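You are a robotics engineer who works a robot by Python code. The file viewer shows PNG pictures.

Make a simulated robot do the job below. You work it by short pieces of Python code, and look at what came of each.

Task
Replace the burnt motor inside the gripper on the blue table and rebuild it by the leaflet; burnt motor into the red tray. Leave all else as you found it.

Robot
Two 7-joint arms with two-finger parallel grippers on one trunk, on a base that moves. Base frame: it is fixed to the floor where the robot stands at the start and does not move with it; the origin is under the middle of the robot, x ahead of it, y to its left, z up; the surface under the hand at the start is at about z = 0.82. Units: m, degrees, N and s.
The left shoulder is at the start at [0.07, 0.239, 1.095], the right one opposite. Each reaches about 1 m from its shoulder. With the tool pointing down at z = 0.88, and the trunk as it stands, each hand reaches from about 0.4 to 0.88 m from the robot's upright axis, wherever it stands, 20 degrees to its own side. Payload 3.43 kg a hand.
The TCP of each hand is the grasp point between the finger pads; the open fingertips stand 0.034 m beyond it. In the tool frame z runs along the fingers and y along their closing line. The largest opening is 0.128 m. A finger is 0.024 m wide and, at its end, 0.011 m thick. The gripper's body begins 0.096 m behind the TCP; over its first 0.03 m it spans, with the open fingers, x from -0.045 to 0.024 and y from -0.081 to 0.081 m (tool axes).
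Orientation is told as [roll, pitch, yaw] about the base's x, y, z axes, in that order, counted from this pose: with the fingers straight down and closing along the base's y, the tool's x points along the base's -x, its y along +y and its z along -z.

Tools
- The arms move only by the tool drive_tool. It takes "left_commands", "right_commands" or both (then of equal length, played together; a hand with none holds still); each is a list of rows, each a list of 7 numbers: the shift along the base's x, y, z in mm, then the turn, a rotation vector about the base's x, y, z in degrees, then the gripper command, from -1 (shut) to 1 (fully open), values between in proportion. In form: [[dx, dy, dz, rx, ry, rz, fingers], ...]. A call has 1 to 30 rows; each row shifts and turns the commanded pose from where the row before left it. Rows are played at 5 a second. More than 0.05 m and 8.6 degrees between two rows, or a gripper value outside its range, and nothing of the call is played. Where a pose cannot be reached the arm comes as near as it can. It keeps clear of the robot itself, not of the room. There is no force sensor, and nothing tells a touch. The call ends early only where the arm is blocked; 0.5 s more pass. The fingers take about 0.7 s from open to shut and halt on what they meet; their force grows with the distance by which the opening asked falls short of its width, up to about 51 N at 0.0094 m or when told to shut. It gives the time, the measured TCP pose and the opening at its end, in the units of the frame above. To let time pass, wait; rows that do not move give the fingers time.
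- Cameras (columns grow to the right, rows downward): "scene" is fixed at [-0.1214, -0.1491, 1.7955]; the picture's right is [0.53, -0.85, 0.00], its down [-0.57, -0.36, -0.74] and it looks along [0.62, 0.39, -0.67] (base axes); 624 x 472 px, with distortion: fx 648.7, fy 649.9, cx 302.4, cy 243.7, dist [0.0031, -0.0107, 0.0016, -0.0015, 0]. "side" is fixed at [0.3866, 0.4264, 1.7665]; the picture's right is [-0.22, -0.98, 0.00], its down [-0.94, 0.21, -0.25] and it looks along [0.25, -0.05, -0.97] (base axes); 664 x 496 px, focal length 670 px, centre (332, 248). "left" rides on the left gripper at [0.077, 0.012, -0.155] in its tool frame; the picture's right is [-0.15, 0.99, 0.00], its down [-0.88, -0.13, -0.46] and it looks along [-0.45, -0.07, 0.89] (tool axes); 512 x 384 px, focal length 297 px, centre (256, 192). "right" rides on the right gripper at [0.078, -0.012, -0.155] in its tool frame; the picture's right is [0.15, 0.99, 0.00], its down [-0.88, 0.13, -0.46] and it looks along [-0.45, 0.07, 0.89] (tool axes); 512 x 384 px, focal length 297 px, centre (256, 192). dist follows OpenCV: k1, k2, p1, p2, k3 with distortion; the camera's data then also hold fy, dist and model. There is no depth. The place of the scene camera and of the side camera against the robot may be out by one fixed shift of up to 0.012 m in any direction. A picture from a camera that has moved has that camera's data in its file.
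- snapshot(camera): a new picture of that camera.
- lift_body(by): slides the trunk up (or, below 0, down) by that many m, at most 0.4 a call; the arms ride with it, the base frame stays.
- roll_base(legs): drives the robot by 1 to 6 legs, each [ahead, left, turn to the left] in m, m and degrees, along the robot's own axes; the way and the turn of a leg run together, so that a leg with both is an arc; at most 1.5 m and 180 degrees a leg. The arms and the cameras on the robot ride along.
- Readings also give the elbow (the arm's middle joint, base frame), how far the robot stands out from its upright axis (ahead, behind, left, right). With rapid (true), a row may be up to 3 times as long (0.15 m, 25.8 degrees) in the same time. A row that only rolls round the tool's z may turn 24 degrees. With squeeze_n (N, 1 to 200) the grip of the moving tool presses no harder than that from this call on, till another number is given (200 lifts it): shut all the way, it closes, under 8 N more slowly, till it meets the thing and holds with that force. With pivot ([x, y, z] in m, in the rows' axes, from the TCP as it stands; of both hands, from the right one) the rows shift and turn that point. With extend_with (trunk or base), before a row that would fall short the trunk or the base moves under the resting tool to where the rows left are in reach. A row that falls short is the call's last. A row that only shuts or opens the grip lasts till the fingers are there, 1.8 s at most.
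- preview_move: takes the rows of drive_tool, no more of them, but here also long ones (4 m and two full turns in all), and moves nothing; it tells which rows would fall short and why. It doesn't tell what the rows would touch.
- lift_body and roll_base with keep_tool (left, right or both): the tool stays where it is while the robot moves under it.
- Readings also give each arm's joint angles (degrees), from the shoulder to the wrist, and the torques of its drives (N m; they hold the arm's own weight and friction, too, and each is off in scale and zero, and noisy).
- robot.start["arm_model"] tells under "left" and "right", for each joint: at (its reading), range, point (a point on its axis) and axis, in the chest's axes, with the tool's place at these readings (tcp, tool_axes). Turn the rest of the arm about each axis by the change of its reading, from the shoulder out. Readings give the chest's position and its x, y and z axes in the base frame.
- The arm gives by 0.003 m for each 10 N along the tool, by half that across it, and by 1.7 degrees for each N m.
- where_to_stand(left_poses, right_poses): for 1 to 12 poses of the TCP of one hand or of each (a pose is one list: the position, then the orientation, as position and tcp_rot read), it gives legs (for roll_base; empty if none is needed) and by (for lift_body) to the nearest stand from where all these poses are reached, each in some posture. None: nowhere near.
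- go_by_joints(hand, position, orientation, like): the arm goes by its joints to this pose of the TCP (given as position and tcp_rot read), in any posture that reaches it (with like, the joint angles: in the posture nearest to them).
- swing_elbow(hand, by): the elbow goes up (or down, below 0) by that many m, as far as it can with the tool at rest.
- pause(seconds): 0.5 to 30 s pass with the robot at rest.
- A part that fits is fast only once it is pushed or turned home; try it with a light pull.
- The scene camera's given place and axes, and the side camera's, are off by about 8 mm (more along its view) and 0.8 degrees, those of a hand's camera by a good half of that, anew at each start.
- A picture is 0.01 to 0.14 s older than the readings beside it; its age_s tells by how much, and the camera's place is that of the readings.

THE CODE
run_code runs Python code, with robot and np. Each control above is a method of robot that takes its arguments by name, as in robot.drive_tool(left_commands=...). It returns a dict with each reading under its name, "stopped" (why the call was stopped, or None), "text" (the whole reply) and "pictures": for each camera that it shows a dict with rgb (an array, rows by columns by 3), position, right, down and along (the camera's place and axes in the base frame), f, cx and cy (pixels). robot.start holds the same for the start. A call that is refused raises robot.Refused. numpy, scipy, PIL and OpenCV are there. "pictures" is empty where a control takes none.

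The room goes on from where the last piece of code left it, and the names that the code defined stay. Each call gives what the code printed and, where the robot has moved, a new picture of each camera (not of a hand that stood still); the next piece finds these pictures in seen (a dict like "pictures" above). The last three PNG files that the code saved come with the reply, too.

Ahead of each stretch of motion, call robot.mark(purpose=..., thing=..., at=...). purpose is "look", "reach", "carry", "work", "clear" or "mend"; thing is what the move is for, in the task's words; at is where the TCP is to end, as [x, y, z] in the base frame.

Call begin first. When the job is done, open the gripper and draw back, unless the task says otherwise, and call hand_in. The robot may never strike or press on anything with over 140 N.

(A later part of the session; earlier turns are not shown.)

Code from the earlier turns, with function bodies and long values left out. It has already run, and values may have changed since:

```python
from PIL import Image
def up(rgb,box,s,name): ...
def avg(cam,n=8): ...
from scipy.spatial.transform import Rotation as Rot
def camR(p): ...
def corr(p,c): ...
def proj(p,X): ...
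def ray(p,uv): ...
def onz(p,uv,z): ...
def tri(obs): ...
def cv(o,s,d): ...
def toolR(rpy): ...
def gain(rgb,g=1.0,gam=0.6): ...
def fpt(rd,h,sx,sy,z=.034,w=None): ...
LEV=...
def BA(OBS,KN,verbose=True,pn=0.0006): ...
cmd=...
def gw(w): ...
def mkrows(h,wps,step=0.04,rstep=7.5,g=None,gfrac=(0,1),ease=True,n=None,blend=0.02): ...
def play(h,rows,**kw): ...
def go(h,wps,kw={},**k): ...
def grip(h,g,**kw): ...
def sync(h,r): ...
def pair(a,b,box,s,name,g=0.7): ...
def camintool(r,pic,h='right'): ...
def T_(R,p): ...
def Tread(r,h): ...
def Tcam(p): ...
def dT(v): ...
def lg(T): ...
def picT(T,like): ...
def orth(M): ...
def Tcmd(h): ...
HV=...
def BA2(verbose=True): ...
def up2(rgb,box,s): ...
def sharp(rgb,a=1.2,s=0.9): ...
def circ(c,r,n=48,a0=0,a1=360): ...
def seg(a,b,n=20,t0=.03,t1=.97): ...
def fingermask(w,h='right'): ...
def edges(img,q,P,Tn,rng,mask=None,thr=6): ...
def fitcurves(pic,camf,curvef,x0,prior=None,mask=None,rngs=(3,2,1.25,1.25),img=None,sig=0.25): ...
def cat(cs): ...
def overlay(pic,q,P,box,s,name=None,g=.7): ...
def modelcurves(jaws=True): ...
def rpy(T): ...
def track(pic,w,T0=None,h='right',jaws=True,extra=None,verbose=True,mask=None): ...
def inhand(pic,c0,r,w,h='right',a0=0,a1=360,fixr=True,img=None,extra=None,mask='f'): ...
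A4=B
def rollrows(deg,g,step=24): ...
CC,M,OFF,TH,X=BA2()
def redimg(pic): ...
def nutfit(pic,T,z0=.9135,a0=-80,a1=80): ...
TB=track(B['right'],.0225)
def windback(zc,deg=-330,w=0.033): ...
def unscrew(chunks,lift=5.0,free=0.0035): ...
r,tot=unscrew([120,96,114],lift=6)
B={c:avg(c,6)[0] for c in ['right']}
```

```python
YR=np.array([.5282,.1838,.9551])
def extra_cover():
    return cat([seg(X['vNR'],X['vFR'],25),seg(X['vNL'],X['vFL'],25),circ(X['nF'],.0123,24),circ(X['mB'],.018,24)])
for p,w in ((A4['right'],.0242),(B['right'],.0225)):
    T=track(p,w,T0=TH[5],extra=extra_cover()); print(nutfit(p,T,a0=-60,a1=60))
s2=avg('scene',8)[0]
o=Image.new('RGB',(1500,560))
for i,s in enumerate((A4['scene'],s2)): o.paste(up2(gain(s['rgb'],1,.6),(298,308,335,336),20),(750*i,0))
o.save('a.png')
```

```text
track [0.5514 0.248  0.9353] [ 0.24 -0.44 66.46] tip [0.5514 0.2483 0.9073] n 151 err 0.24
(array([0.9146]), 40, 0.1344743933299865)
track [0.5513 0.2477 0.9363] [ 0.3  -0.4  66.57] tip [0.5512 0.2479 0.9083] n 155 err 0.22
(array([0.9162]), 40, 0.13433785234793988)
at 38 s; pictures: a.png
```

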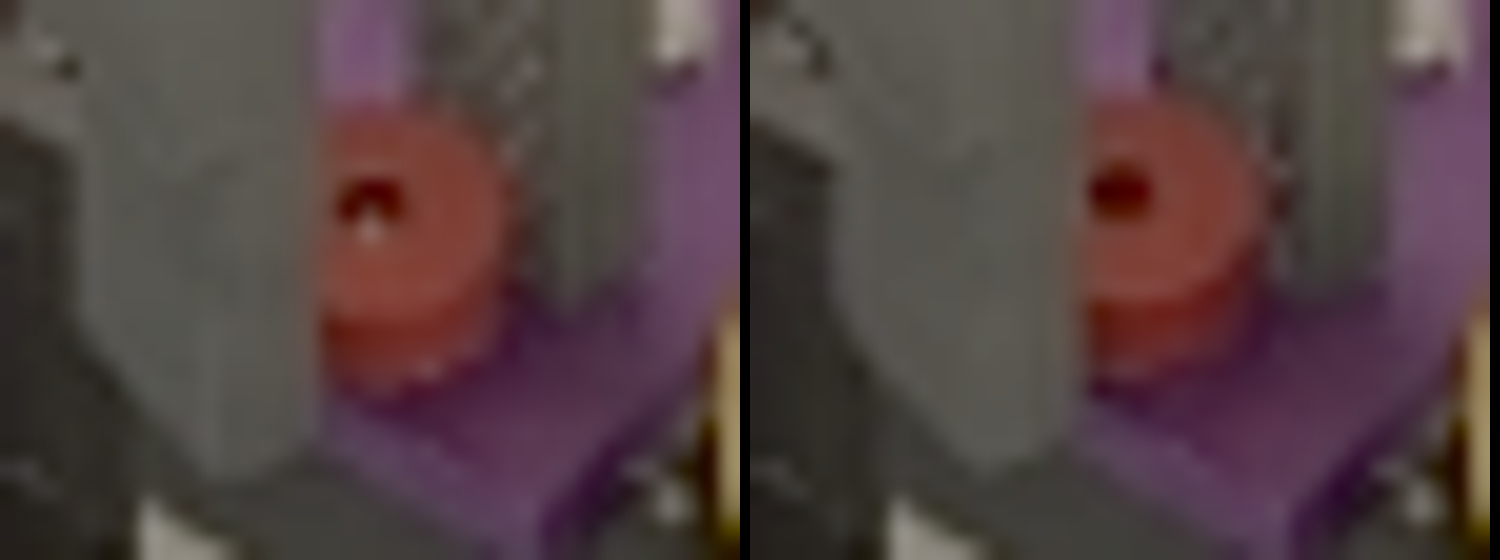

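```python
turnsN=702
def stroke(zc,lift=5.0):
    r=windback(zc)
    if r['stopped']: return r,False
    r=play('right',[[0,0,lift,0,0,0,-1]]+rollrows(330,-1))
    free=(r['right_position'][2]-cmd['right']['p'][2]>-0.003) and r['right_joint torques'][0]<26.5
    return r,free
for i in range(2):
    r,free=stroke(0.9352+turnsN/360*0.001); turnsN+=330
    if free or r['stopped']: break
print(turnsN,free)
B={c:avg(c,6)[0] for c in ['right']}
T=track(B['right'],.0225,T0=TH[5],extra=extra_cover()); print(nutfit(B['right'],T,z0=T[2,3]-.021,a0=-60,a1=60))
pair(A4['right']['rgb'],B['right']['rgb'],(215,125,295,200),6,'a.png',g=0.55)
```

```text
t=42.3 stopped=None cmd=[0.5488 0.2472 0.9372] [ 0.   0.  96.2] read=[0.55, 0.2474, 0.9363] [0.1, 0.1, 95.9] w=0.0241 d=[ 1.2  0.2 -0.9]
   q [113.4, -19.9, -111.0, 63.8, -56.6, 75.8, 159.1] tau [21.61, 4.28, 10.23, -6.93, 0.15, 0.09, -0.03] chest [0.0047, 0.0023, 1.0956]
t=46.0 stopped=None cmd=[0.5488 0.2472 0.9422] [ 0.   0.  66.2] read=[0.551, 0.2469, 0.9397] [0.0, 0.3, 65.9] w=0.0224 d=[ 2.2 -0.3 -2.5]
   q [98.0, -17.6, -87.2, 63.7, -83.3, 93.8, -164.6] tau [28.68, 0.88, 14.57, -4.84, -1.0, -1.03, -0.01] chest [0.0049, 0.0023, 1.0955]
t=50.0 stopped=None cmd=[0.5488 0.2472 0.9381] [ 0.   0.  96.2] read=[0.5511, 0.2488, 0.9367] [0.1, -0.1, 95.9] w=0.024 d=[ 2.3  1.6 -1.4]
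   q [112.5, -19.7, -109.6, 63.6, -58.1, 76.7, 159.5] tau [22.59, 4.86, 8.9, -6.39, -0.26, -0.09, -0.09] chest [0.0044, 0.0025, 1.0961]
t=53.7 stopped=None cmd=[0.5488 0.2472 0.9431] [ 0.   0.  66.2] read=[0.5515, 0.2476, 0.9387] [0.0, -0.1, 66.1] w=0.0225 d=[ 2.7  0.4 -4.4]
   q [97.9, -17.5, -86.9, 64.0, -83.7, 93.7, -164.5] tau [25.89, -0.94, 14.16, -3.85, -0.26, -0.23, -0.09] chest [0.0058, 0.0032, 1.0948]
1362 False
track [0.5511 0.2469 0.939 ] [ 0.42 -0.54 66.42] tip [0.551  0.2473 0.911 ] n 150 err 0.15
(array([0.9179]), 40, 0.126238034062413)
at 54 s; pictures: scene, side, a.png
```

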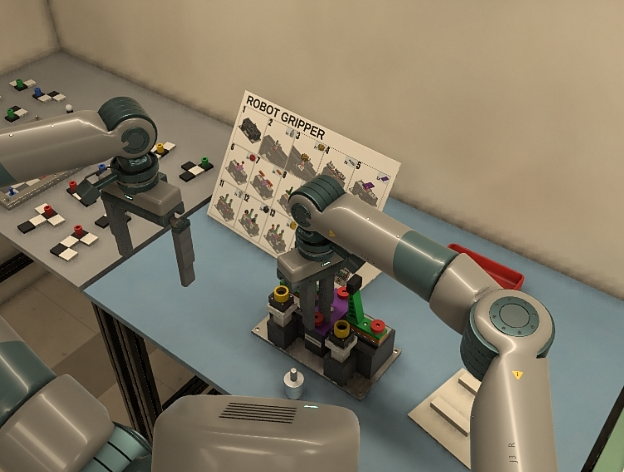

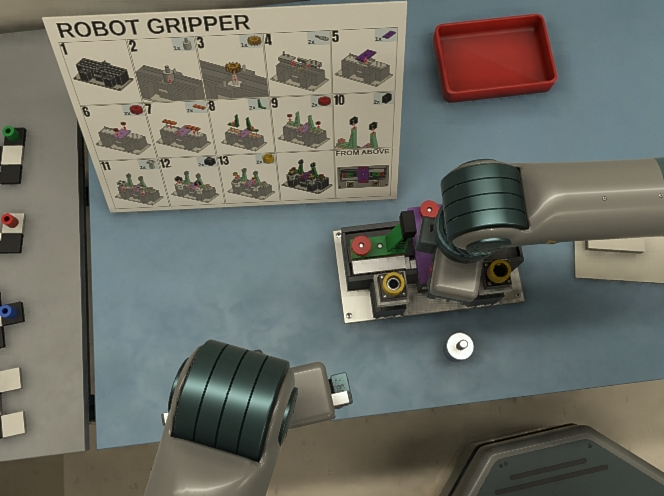

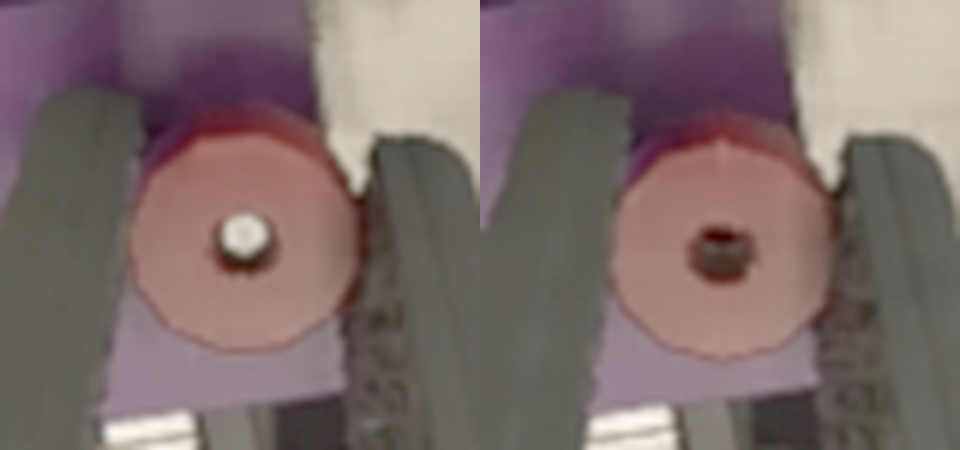

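```python
def isfree(r): return (r['right_position'][2]-cmd['right']['p'][2]>-0.0018) and r['right_joint torques'][0]<26.5
def stroke(zc,lift=5.5):
    r=windback(zc)
    if r['stopped']: return r,False
    r=play('right',[[0,0,lift,0,0,0,-1]]+rollrows(330,-1))
    return r,isfree(r)
for i in range(2):
    r,free=stroke(0.9352+turnsN/360*0.001); turnsN+=330
    if free or r['stopped']: break
print(turnsN,free)
B={c:avg(c,6)[0] for c in ['right','scene']}
T=track(B['right'],.0225,T0=T_(TH[5][:3,:3],r['right_position']),extra=extra_cover()); print(nutfit(B['right'],T,z0=T[2,3]-.021,a0=-60,a1=60))
o=Image.new('RGB',(1100,480)); o.paste(up2(gain(B['scene']['rgb'],1,.6),(298,303,335,335),15),(0,0)); o.paste(up2(gain(B['right']['rgb'],1,.6),(215,125,300,205),6),(570,0)); o.save('a.png')
```

```text
t=57.9 stopped=None cmd=[0.5488 0.2472 0.939 ] [ 0.   0.  96.2] read=[0.5498, 0.2483, 0.9391] [0.1, 0.0, 95.9] w=0.0241 d=[1.  1.1 0.1]
   q [111.5, -19.3, -107.6, 63.5, -60.2, 78.3, 160.3] tau [23.01, 5.0, 8.86, -6.65, -0.16, 0.47, 0.05] chest [0.004, 0.0025, 1.0944]
t=61.7 stopped=None cmd=[0.5488 0.2472 0.9445] [ 0.   0.  66.2] read=[0.5509, 0.249, 0.9445] [0.2, 0.0, 66.1] w=0.0226 d=[2.1 1.8 0. ]
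   q [98.0, -17.6, -86.1, 63.4, -83.8, 94.5, -164.8] tau [22.68, -0.74, 10.26, -3.2, -0.13, 0.22, -0.07] chest [0.004, 0.0022, 1.0944]
1692 True
track [0.5511 0.2471 0.9432] [ 0.72 -0.65 66.28] tip [0.5509 0.2475 0.9152] n 152 err 0.21
(array([0.9204]), 39, 0.1179933146147038)
at 62 s; pictures: scene, right, side, a.png
```

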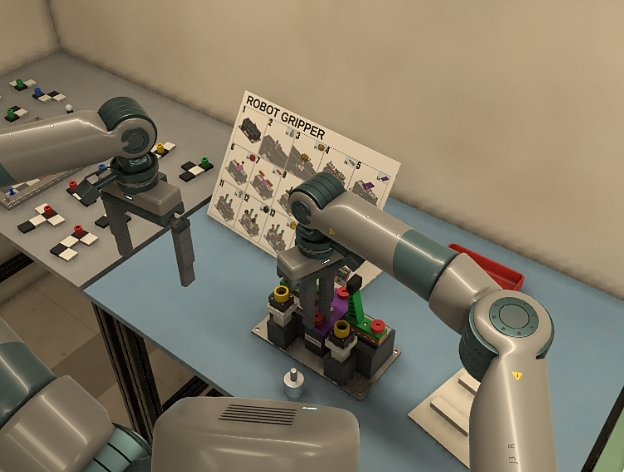

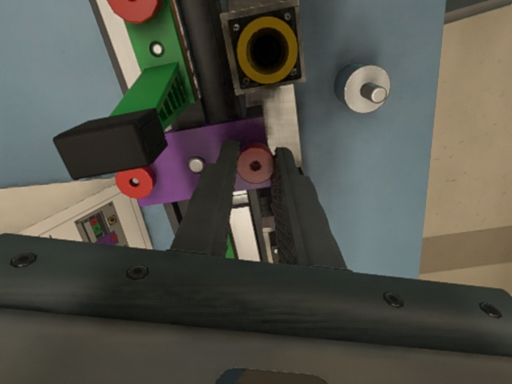

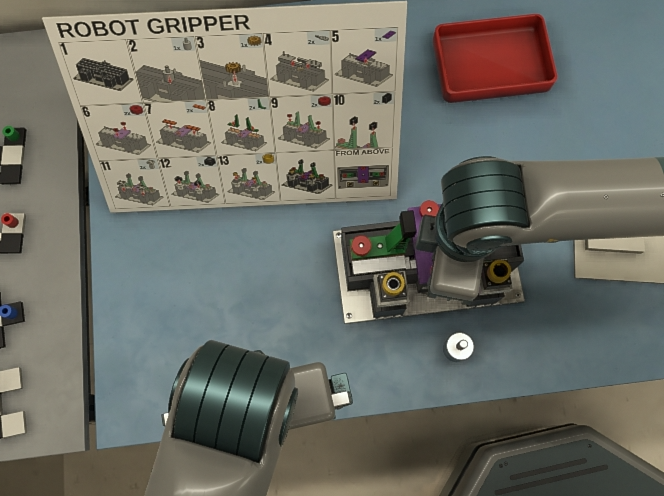

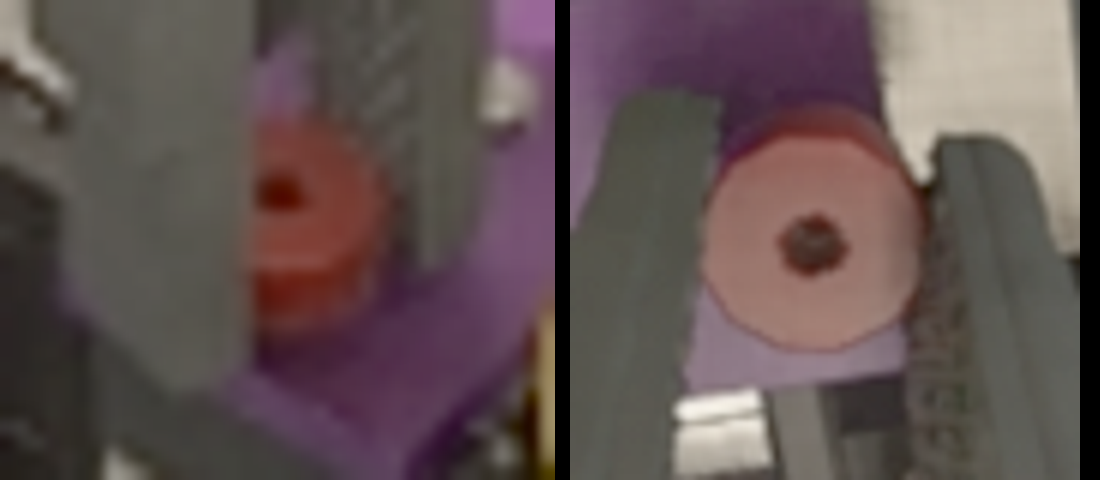

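```python
E1=(X['rFL']-X['rNL']); E1[2]=0; E1/=np.linalg.norm(E1); E2=np.array([E1[1],-E1[0],0]); RO=X['rNL'].copy()
def rest(a,b,z): p=RO+E1*a+E2*b; p[2]=z; return p
print(E1,np.degrees(np.arctan2(E1[1],E1[0])),RO)
NA=rest(0.027,0.125,0.857); NB=rest(0.080,0.128,0.857); print(NA,NB)
robot.mark(purpose='carry',thing='near red nut to the rest plate',at=NA.tolist())
p=cmd['right']['p'].copy()
r=go('right',[(p+[0,0,0.02],None)],step=0.007,ease=False)
assert not r['stopped'] and r['right_gripper_width']>0.02 and r['right_position'][2]>p[2]+0.016
# straight up, then toward the robot's side of the jaws, over the lens ring, down to the plate
rows=mkrows('right',[((p[0],p[1],1.025),60),((0.50,0.17,1.03),30),((NA[0],NA[1]+.02,1.0),-36),((NA[0],NA[1],0.885),-46.3)],step=0.04,rstep=8,blend=0.03)
print(len(rows)); print(np.round(np.cumsum(np.array(rows)[:,:3],0)/1000+cmd['right']['p'],3))
r=play('right',rows)
B={c:avg(c,6)[0] for c in ['right','scene','side']}
o=Image.new('RGB',(1500,700)); o.paste(up2(gain(B['scene']['rgb'],1,.6),(295,285,355,355),10),(0,0)); o.paste(up2(gain(B['side']['rgb'],1,.6),(395,195,475,295),7),(610,0)); o.save('a.png')
```

```text
[ 0.9588 -0.2841  0.    ] -16.50723858392389 [0.5164 0.0442 0.8228]
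[ 0.5067 -0.0833  0.857 ] [ 0.5567 -0.1013  0.857 ]
t=62.7 stopped=None cmd=[0.5488 0.2472 0.9645] [ 0.   0.  66.2] read=[0.5501, 0.2464, 0.9621] [0.3, 0.1, 66.1] w=0.0226 d=[ 1.3 -0.8 -2.4]
   q [99.5, -17.9, -85.0, 62.5, -82.8, 95.8, -165.3] tau [24.17, 1.97, 11.05, -3.3, -0.51, -0.03, 0.14] chest [0.0037, 0.0023, 1.0944]
18
[[ 0.549  0.247  0.985]
 [ 0.545  0.241  1.018]
 [ 0.534  0.223  1.026]
 [ 0.521  0.204  1.028]
 [ 0.51   0.184  1.029]
 [ 0.503  0.162  1.028]
 [ 0.501  0.137  1.026]
 [ 0.502  0.11   1.022]
 [ 0.502  0.084  1.019]
 [ 0.503  0.057  1.015]
 [ 0.504  0.031  1.012]
 [ 0.505  0.004  1.009]
 [ 0.506 -0.023  1.005]
 [ 0.506 -0.049  0.999]
 [ 0.507 -0.068  0.972]
 [ 0.507 -0.075  0.935]
 [ 0.507 -0.081  0.898]
 [ 0.507 -0.083  0.885]]
t=66.9 stopped=None cmd=[ 0.5067 -0.0833  0.885 ] [  0.    0.  -46.3] read=[0.5084, -0.0821, 0.8847] [-0.3, 0.2, -46.1] w=0.0226 d=[ 1.7  1.2 -0.3]
   q [98.7, 28.3, -96.4, 116.5, -84.0, 84.6, -46.7] tau [22.31, -2.03, 11.8, -3.79, -0.54, -0.17, 0.0] chest [0.0035, -0.0003, 1.0949]
at 67 s; pictures: scene, right, side, a.png
```

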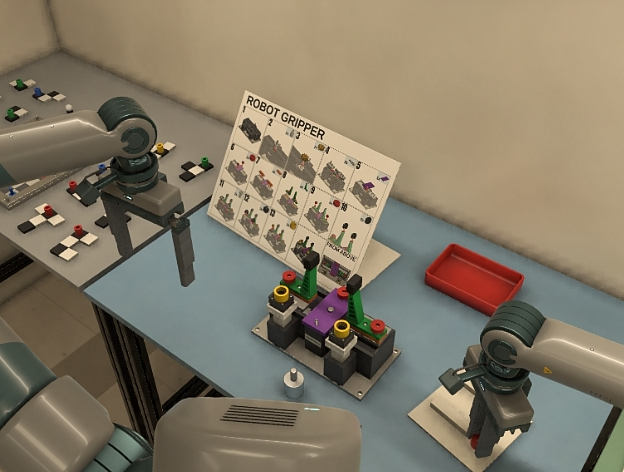

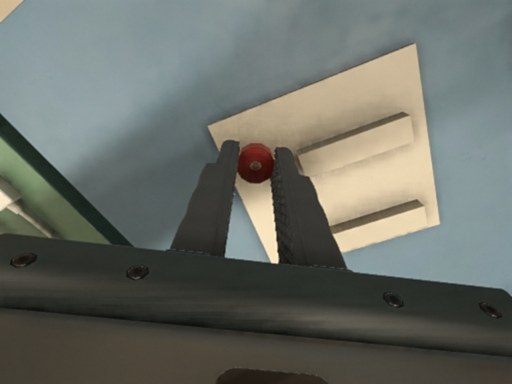

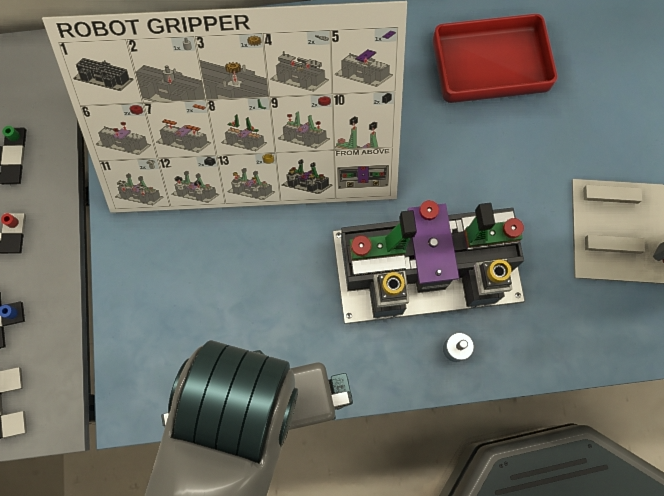

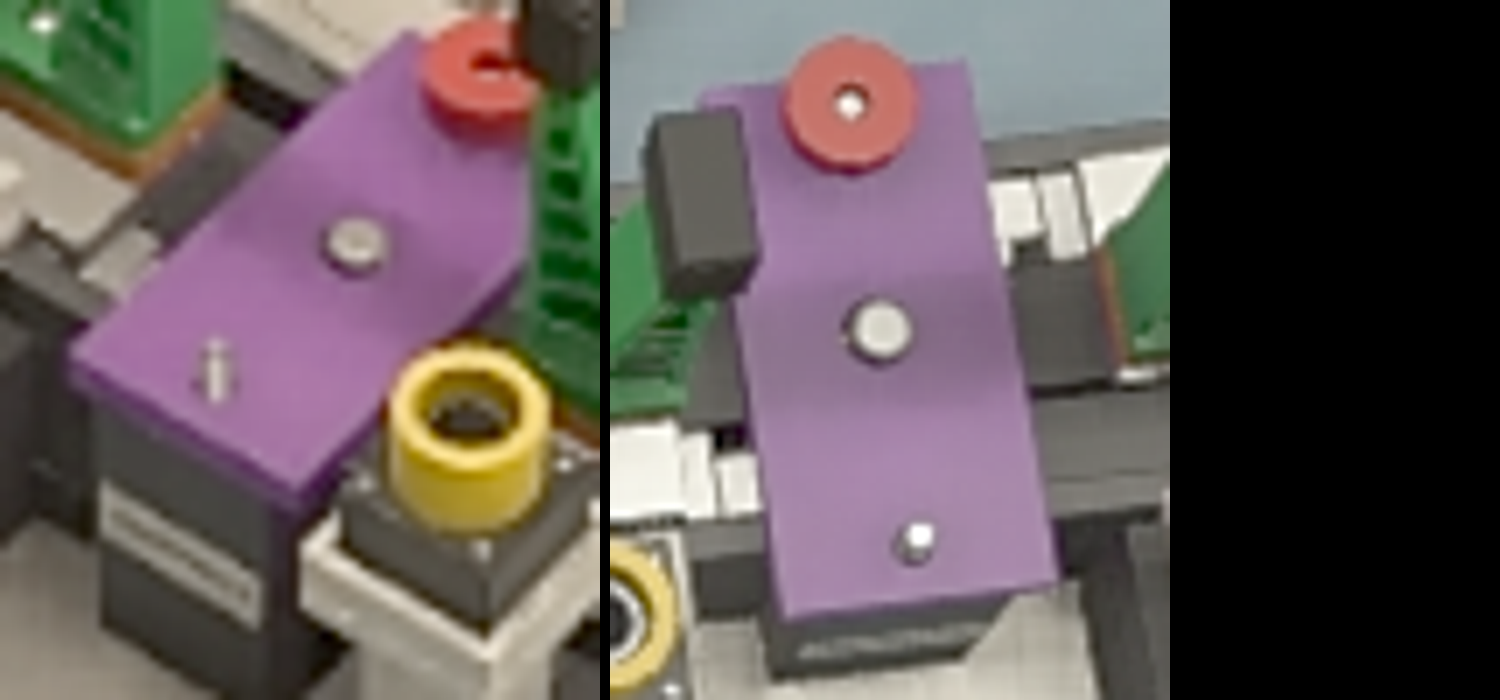

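```python
R6=r; A6=B; C6=Tcmd('right')
o=Image.new('RGB',(1900,1000)); o.paste(up2(gain(B['right']['rgb'],1,.8),(190,30,460,280),4),(0,0)); o.paste(up2(gain(B['scene']['rgb'],1,.6),(455,415,505,470),16),(1090,0)); o.save('a.png')
```

```text
at 67 s; pictures: a.png
```

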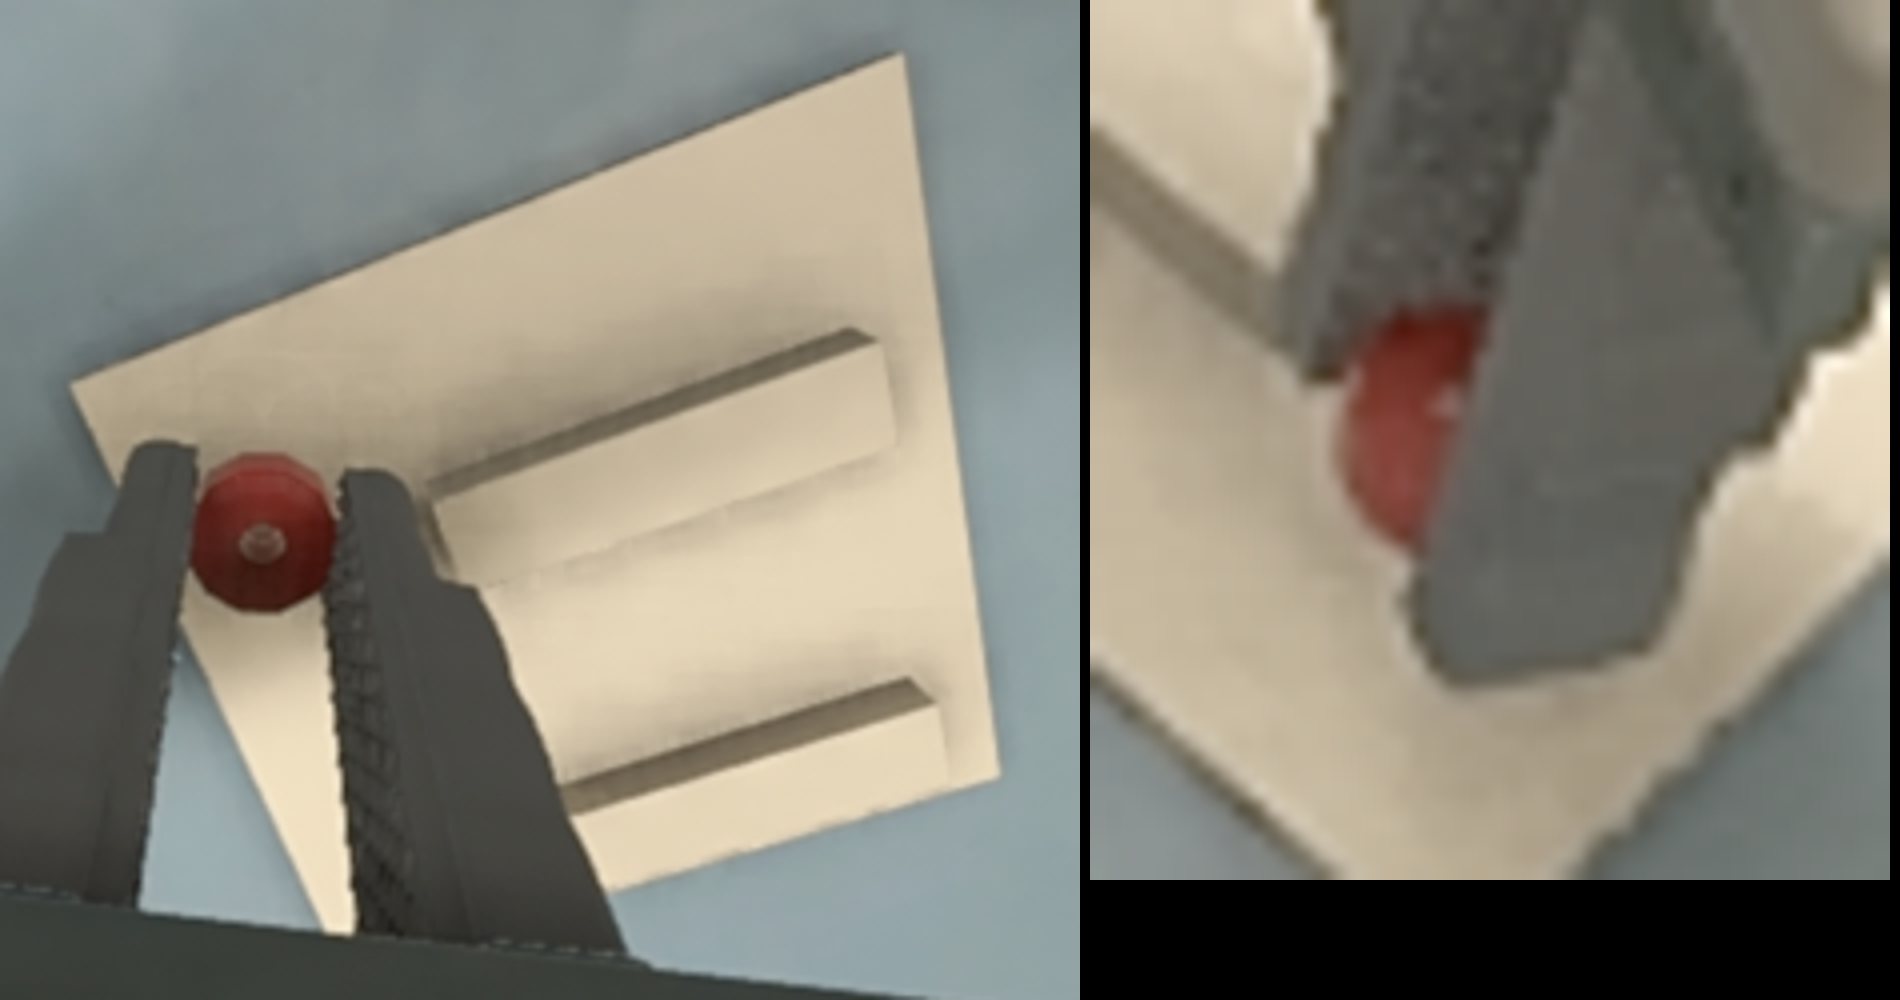

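```python
d=cv((190,30),4,dict(rNL=(903,53),rFL=(1000,775),rNR=(70,384),b2NL=(880,342),b2NR=(435,502),b2FL=(897,441),b1NL=(937,702)))
HV.append(dict(h='right',pic=A6['right'],rd=R6,d=d,cmd=C6))
HV[2]['d'].update(cv((0,0),8,dict(rNR=(90,73)))); LEV[8].append('rNR')
CC,M,OFF,TH,X=BA2(False)
print(TH[-1][:3,3],rpy(TH[-1]),C6[:3,3],X['rNR'],X['rNL'],X['b2NL'],M['right'][:3,3],X['nN'],X['vNL'])
dz=TH[-1][2,3]-C6[2,3]; NA[2]=X['rNR'][2]+0.034+0.0006-dz; print(NA)
r=go('right',[(NA,None)],step=0.009)
Bn=avg('right',4)[0]
robot.mark(purpose='clear',thing='near red nut on the plate',at=[float(NA[0]),float(NA[1]),0.90])
r=play('right',[[0,0,0,0,0,0,gw(0.030)],[0,0,0,0,0,0,gw(0.036)]])
Bo=avg('right',4)[0]
pair(Bn['rgb'],Bo['rgb'],(205,120,305,200),6,'a.png',g=.7)
```

```text
[ 0.5078 -0.082   0.8853] [ -0.1164   0.1056 -46.1238] [ 0.5067 -0.0833  0.885 ] [ 0.4737 -0.1002  0.8216] [0.5166 0.0435 0.8216] [0.5514 0.0171 0.8342] [ 0.0701 -0.0098 -0.153 ] [0.5509 0.2476 0.9131] [0.5433 0.2743 0.8995]
[ 0.5067 -0.0833  0.8559]
t=68.5 stopped=None cmd=[ 0.5067 -0.0833  0.8559] [  0.    0.  -46.3] read=[0.5083, -0.0819, 0.8587] [0.0, -0.2, -46.4] w=0.0226 d=[1.6 1.4 2.8]
   q [96.4, 28.1, -97.6, 116.7, -87.3, 83.4, -45.8] tau [17.97, -3.07, 6.97, -3.04, -0.52, -0.69, 0.09] chest [0.0042, 0.0004, 1.0948]
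t=69.4 stopped=None cmd=[ 0.5067 -0.0833  0.8559] [  0.    0.  -46.3] read=[0.5079, -0.0826, 0.8587] [0.0, -0.1, -46.4] w=0.0357 d=[1.2 0.7 2.8]
   q [96.3, 28.1, -97.7, 116.7, -87.3, 83.3, -45.8] tau [17.08, -2.05, 8.18, -3.06, -0.71, -0.66, 0.09] chest [0.0044, 0.0003, 1.0947]
at 69 s; pictures: scene, right, side, a.png
```

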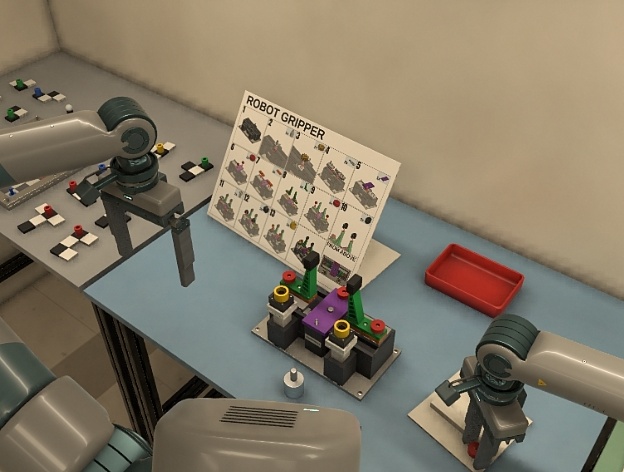

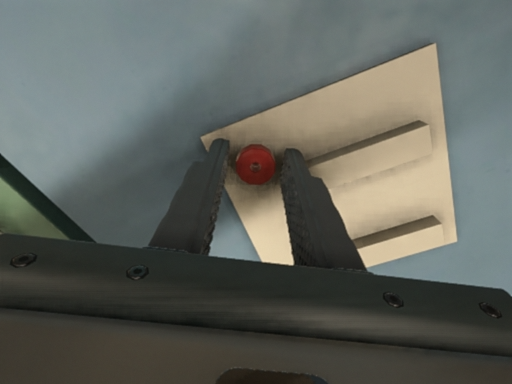

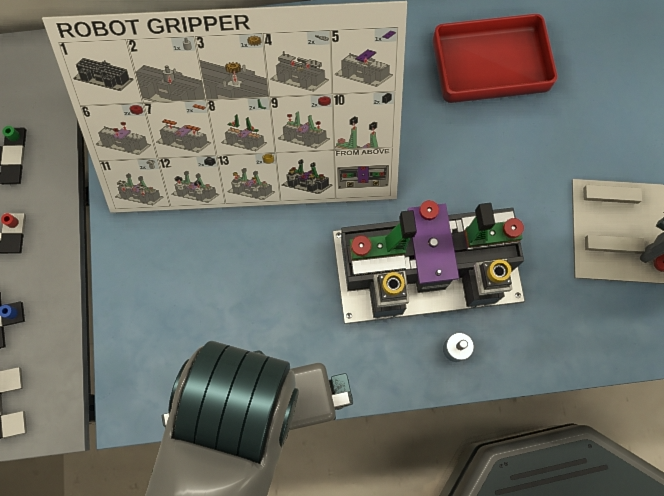

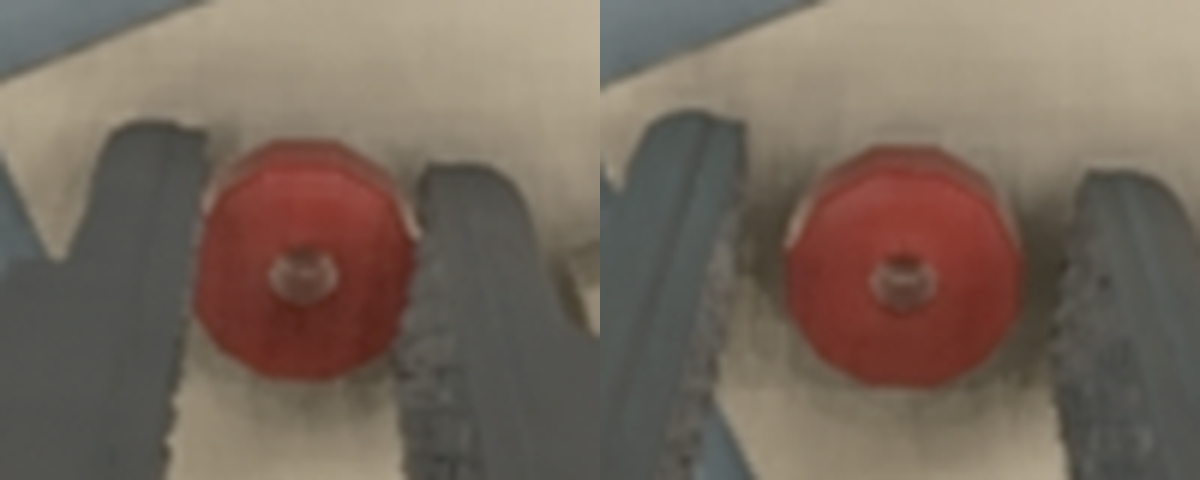

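```python
NA_seen=Bo; NA_cmd=cmd['right']['p'].copy()
YW={'right':-46.3,'left':0.0}
_play=play
def play(h,rows,**kw):
    r=_play(h,rows,**kw); YW[h]+=sum(q[5] for q in rows); return r
_mk=mkrows
def mkrows(h,wps,**k):
    y0=cmd[h]['R'].as_euler('xyz',degrees=True)[2]; sh=360*round((y0-YW[h])/360)
    w2=[(p,None if e is None else (e+sh if np.isscalar(e) else [e[0],e[1],e[2]+sh])) for p,e in wps]
    return _mk(h,w2,**k)
def show(h,rows): print(np.round(np.c_[np.cumsum(np.array(rows)[:,:3],0)/1000+cmd[h]['p'],np.cumsum(np.array(rows)[:,5])+YW[h]],3))
nF=X['nF']; pF=np.array([nF[0]-0.0018,nF[1]-0.0002,0.9366])
p=cmd['right']['p'].copy()
rows=mkrows('right',[(p+[0,0,0.04],-48),((0.55,-0.02,1.03),-130),((0.615,0.12,1.07),-200),((pF[0],pF[1],1.07),-250),((pF[0],pF[1],0.975),-263)],step=0.035,rstep=14,blend=0.03)
show('right',rows)
print(robot.preview_move(right_commands=rows)['text'])
```

```text
[[   0.507   -0.083    0.875  -47.112]
 [   0.511   -0.077    0.908  -56.392]
 [   0.518   -0.066    0.932  -70.291]
 [   0.526   -0.055    0.955  -84.189]
 [   0.533   -0.045    0.978  -98.088]
 [   0.54    -0.034    1.001 -111.986]
 [   0.549   -0.021    1.021 -125.885]
 [   0.559   -0.       1.035 -139.783]
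 [   0.572    0.027    1.044 -153.682]
 [   0.585    0.055    1.051 -167.58 ]
 [   0.598    0.083    1.059 -181.479]
 [   0.61     0.111    1.067 -195.377]
 [   0.618    0.142    1.07  -209.276]
 [   0.623    0.175    1.07  -223.174]
 [   0.628    0.208    1.07  -237.073]
 [   0.632    0.236    1.056 -250.536]
 [   0.632    0.239    1.022 -256.581]
 [   0.632    0.239    0.987 -261.336]
 [   0.632    0.239    0.975 -263.   ]]
right hand would fall short: row 16, 17, 18, 19 (row 16: joint 2 at its end (1 is at the shoulder); short by 0.02 m and 9.0 degrees; the last pose is in reach with the trunk moved by 0.05 m; with extend_with the robot looks for a place from which the rows are in reach)
at 69 s; pictures: scene, side
```

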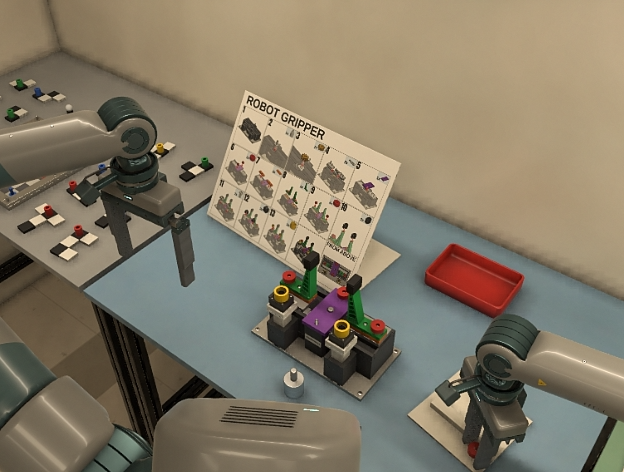

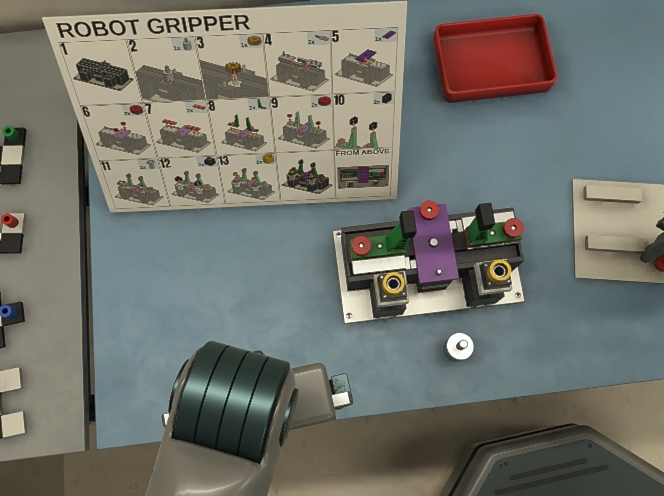

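```python
rl=robot.snapshot(camera='left'); print({k:rl[k] for k in rl if k.startswith('left_')})
print(r['text'])
def pv(h,wps,extra=[],**k):
    rows=mkrows(h,wps,step=0.1,rstep=25,ease=False,**k)+extra
    return robot.preview_move(**{h+'_commands':rows})['text']
ct=X['shaft']
print(pv('right',[((0.55,-0.02,1.03),-60),((ct[0],ct[1],1.09),-95.8),((ct[0],ct[1],0.915),-95.8)]))
print(pv('right',[((0.55,-0.02,1.03),-20),((ct[0],ct[1],1.09),-5.8),((ct[0],ct[1],0.912),-5.8)]))
for y in (-150,-170,-190,-210):
    print(y,pv('left',[((pF[0],pF[1],1.07),y),((pF[0],pF[1],0.9366),y)],extra=[[0,0,0,0,0,110,1]]*3))
```

```text
{}
clock: 69.4
left_position: [0.4193, 0.4833, 1.0632]
left_tcp_rot: [0.0, 0.2, -0.3]
left_gripper_width: 0.1278
left_joint angles: [0.0, 117.1, 11.6, 115.4, 119.2, -88.1, 27.8]
left_joint torques: [12.6, 24.95, 7.76, -2.76, 0.16, -0.26, -0.1]
left_elbow: [0.1067, 0.6174, 1.2978]
right_position: [0.5079, -0.0826, 0.8587]
right_tcp_rot: [0.0, -0.1, -46.4]
right_gripper_width: 0.0357
right_joint angles: [96.3, 28.1, -97.7, 116.7, -87.3, 83.3, -45.8]
right_joint torques: [17.08, -2.05, 8.18, -3.06, -0.71, -0.66, 0.09]
right_elbow: [0.4585, -0.4177, 1.1344]
right joints allow a turn about the tool's z of: [220.0, -120.0]
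trunk travel left (down, up): [-0.575, 0.365]
robot x, y, heading: [-0.0003, 0.0019, -0.3]
stands out: [0.571, 0.299, 0.706, 0.48]
chest position: [0.0044, 0.0003, 1.0947]
chest axes: [[1.0, -0.0055, -0.0024], [0.0055, 1.0, -0.0012], [0.0024, 0.0012, 1.0]]
every row is in reach
every row is in reach
-150 left hand would fall short: row 11 (row 11: joint 2, 7 at its end (1 is at the shoulder); short by 0.002 m and 54.0 degrees; another posture of the arm reaches the last pose; with extend_with the robot looks for a place from which the rows are in reach)
-170 left hand would fall short: row 12 (row 12: joint 2, 7 at its end (1 is at the shoulder); short by 0.002 m and 34.0 degrees; another posture of the arm reaches the last pose; with extend_with the robot looks for a place from which the rows are in reach)
-190 left hand would fall short: row 12 (row 12: joint 2, 7 at its end (1 is at the shoulder); short by 0.001 m and 14.0 degrees; another posture of the arm reaches the last pose; with extend_with the robot looks for a place from which the rows are in reach)
-210 every row is in reach
at 69 s; pictures: scene, side
```

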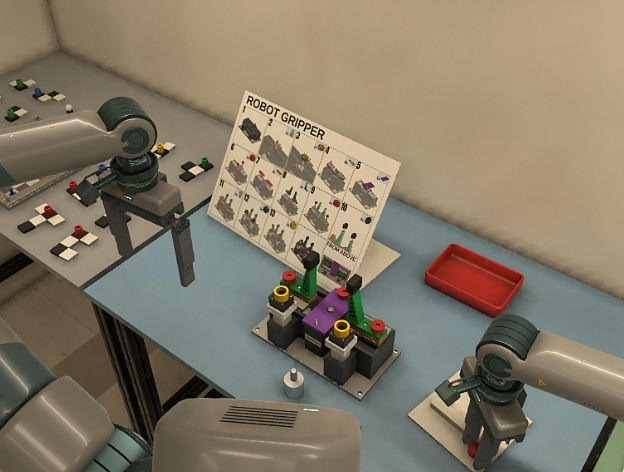

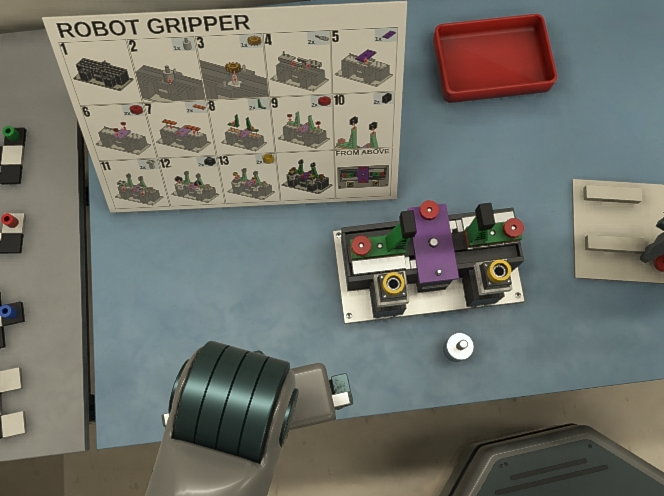

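```python
def play2(L,R,**kw):
    n=max(len(L),len(R))
    L=L+[[0,0,0,0,0,0,L[-1][6]]]*(n-len(L)); R=R+[[0,0,0,0,0,0,R[-1][6]]]*(n-len(R))
    r=robot.drive_tool(left_commands=L,right_commands=R,**kw)
    for h,rows in (('left',L),('right',R)):
        c=cmd[h]
        for q in rows:
            c['p']=c['p']+np.array(q[:3])/1000; c['R']=Rot.from_rotvec(q[3:6],degrees=True)*c['R']; c['g']=q[6]; YW[h]+=q[5]
        print(f"{h} t={r['clock']} stopped={r['stopped']} cmd={c['p']} {YW[h]:.1f} read={r[h+'_position']} {r[h+'_tcp_rot']} w={r[h+'_gripper_width']} d={np.round((np.array(r[h+'_position'])-c['p'])*1000,1)}")
        print('   q',r[h+'_joint angles'],'tau',r[h+'_joint torques'])
    return r
# the left hand's aim is taken from its present reading
cmd['left']['p']=np.array([0.4188,0.4836,1.063]); cmd['left']['R']=Rot.from_euler('xyz',[0.05,0.2,-0.25],degrees=True); YW['left']=-0.25
pF=np.array([nF[0],nF[1],0.9368])
L=mkrows('left',[((0.52,0.37,1.08),-90),((pF[0],pF[1],1.08),-175),((pF[0],pF[1],0.985),-205)],step=0.03,rstep=8.3,blend=0.025,g=gw(0.038),gfrac=(0,0.6))
p=cmd['right']['p'].copy()
Rr=mkrows('right',[(p+[0,0,0.05],-47),((0.53,-0.07,1.0),-80)],step=0.03,rstep=7,blend=0.03)
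print(len(L),len(Rr),np.abs(np.array(L)[:,5]).max())
print(robot.preview_move(left_commands=L)['text'])
robot.mark(purpose='reach',thing='far red nut of the cover',at=pF.tolist())
r=play2(L,Rr)
R7=r; A7={c:avg(c,6)[0] for c in ['left']}; C7=Tcmd('left')
up(gain(A7['left']['rgb'],1,.75),(60,0,460,290),4.5,'a.png')
```

```text
26 8 8.222900604312816
every row is in reach
left t=75.6 stopped=None cmd=[0.6339 0.2393 0.985 ] -205.0 read=[0.6342, 0.2407, 0.9849] [0.2, -0.3, 155.2] w=0.0379 d=[ 0.3  1.4 -0.1]
   q [-59.3, 142.9, 61.9, 93.7, 113.8, -80.9, -155.8] tau [34.09, 5.8, 8.41, -2.16, 0.23, -0.35, -0.01]
right t=75.6 stopped=None cmd=[ 0.53 -0.07  1.  ] -80.0 read=[0.5313, -0.0693, 0.9997] [-0.1, -0.2, -80.0] w=0.0356 d=[ 1.3  0.7 -0.3]
   q [109.7, 25.5, -93.1, 107.9, -71.7, 89.9, -18.5] tau [22.34, -2.07, 11.82, -5.25, -0.66, -0.25, 0.04]
at 76 s; pictures: scene, right, left, side, a.png
```

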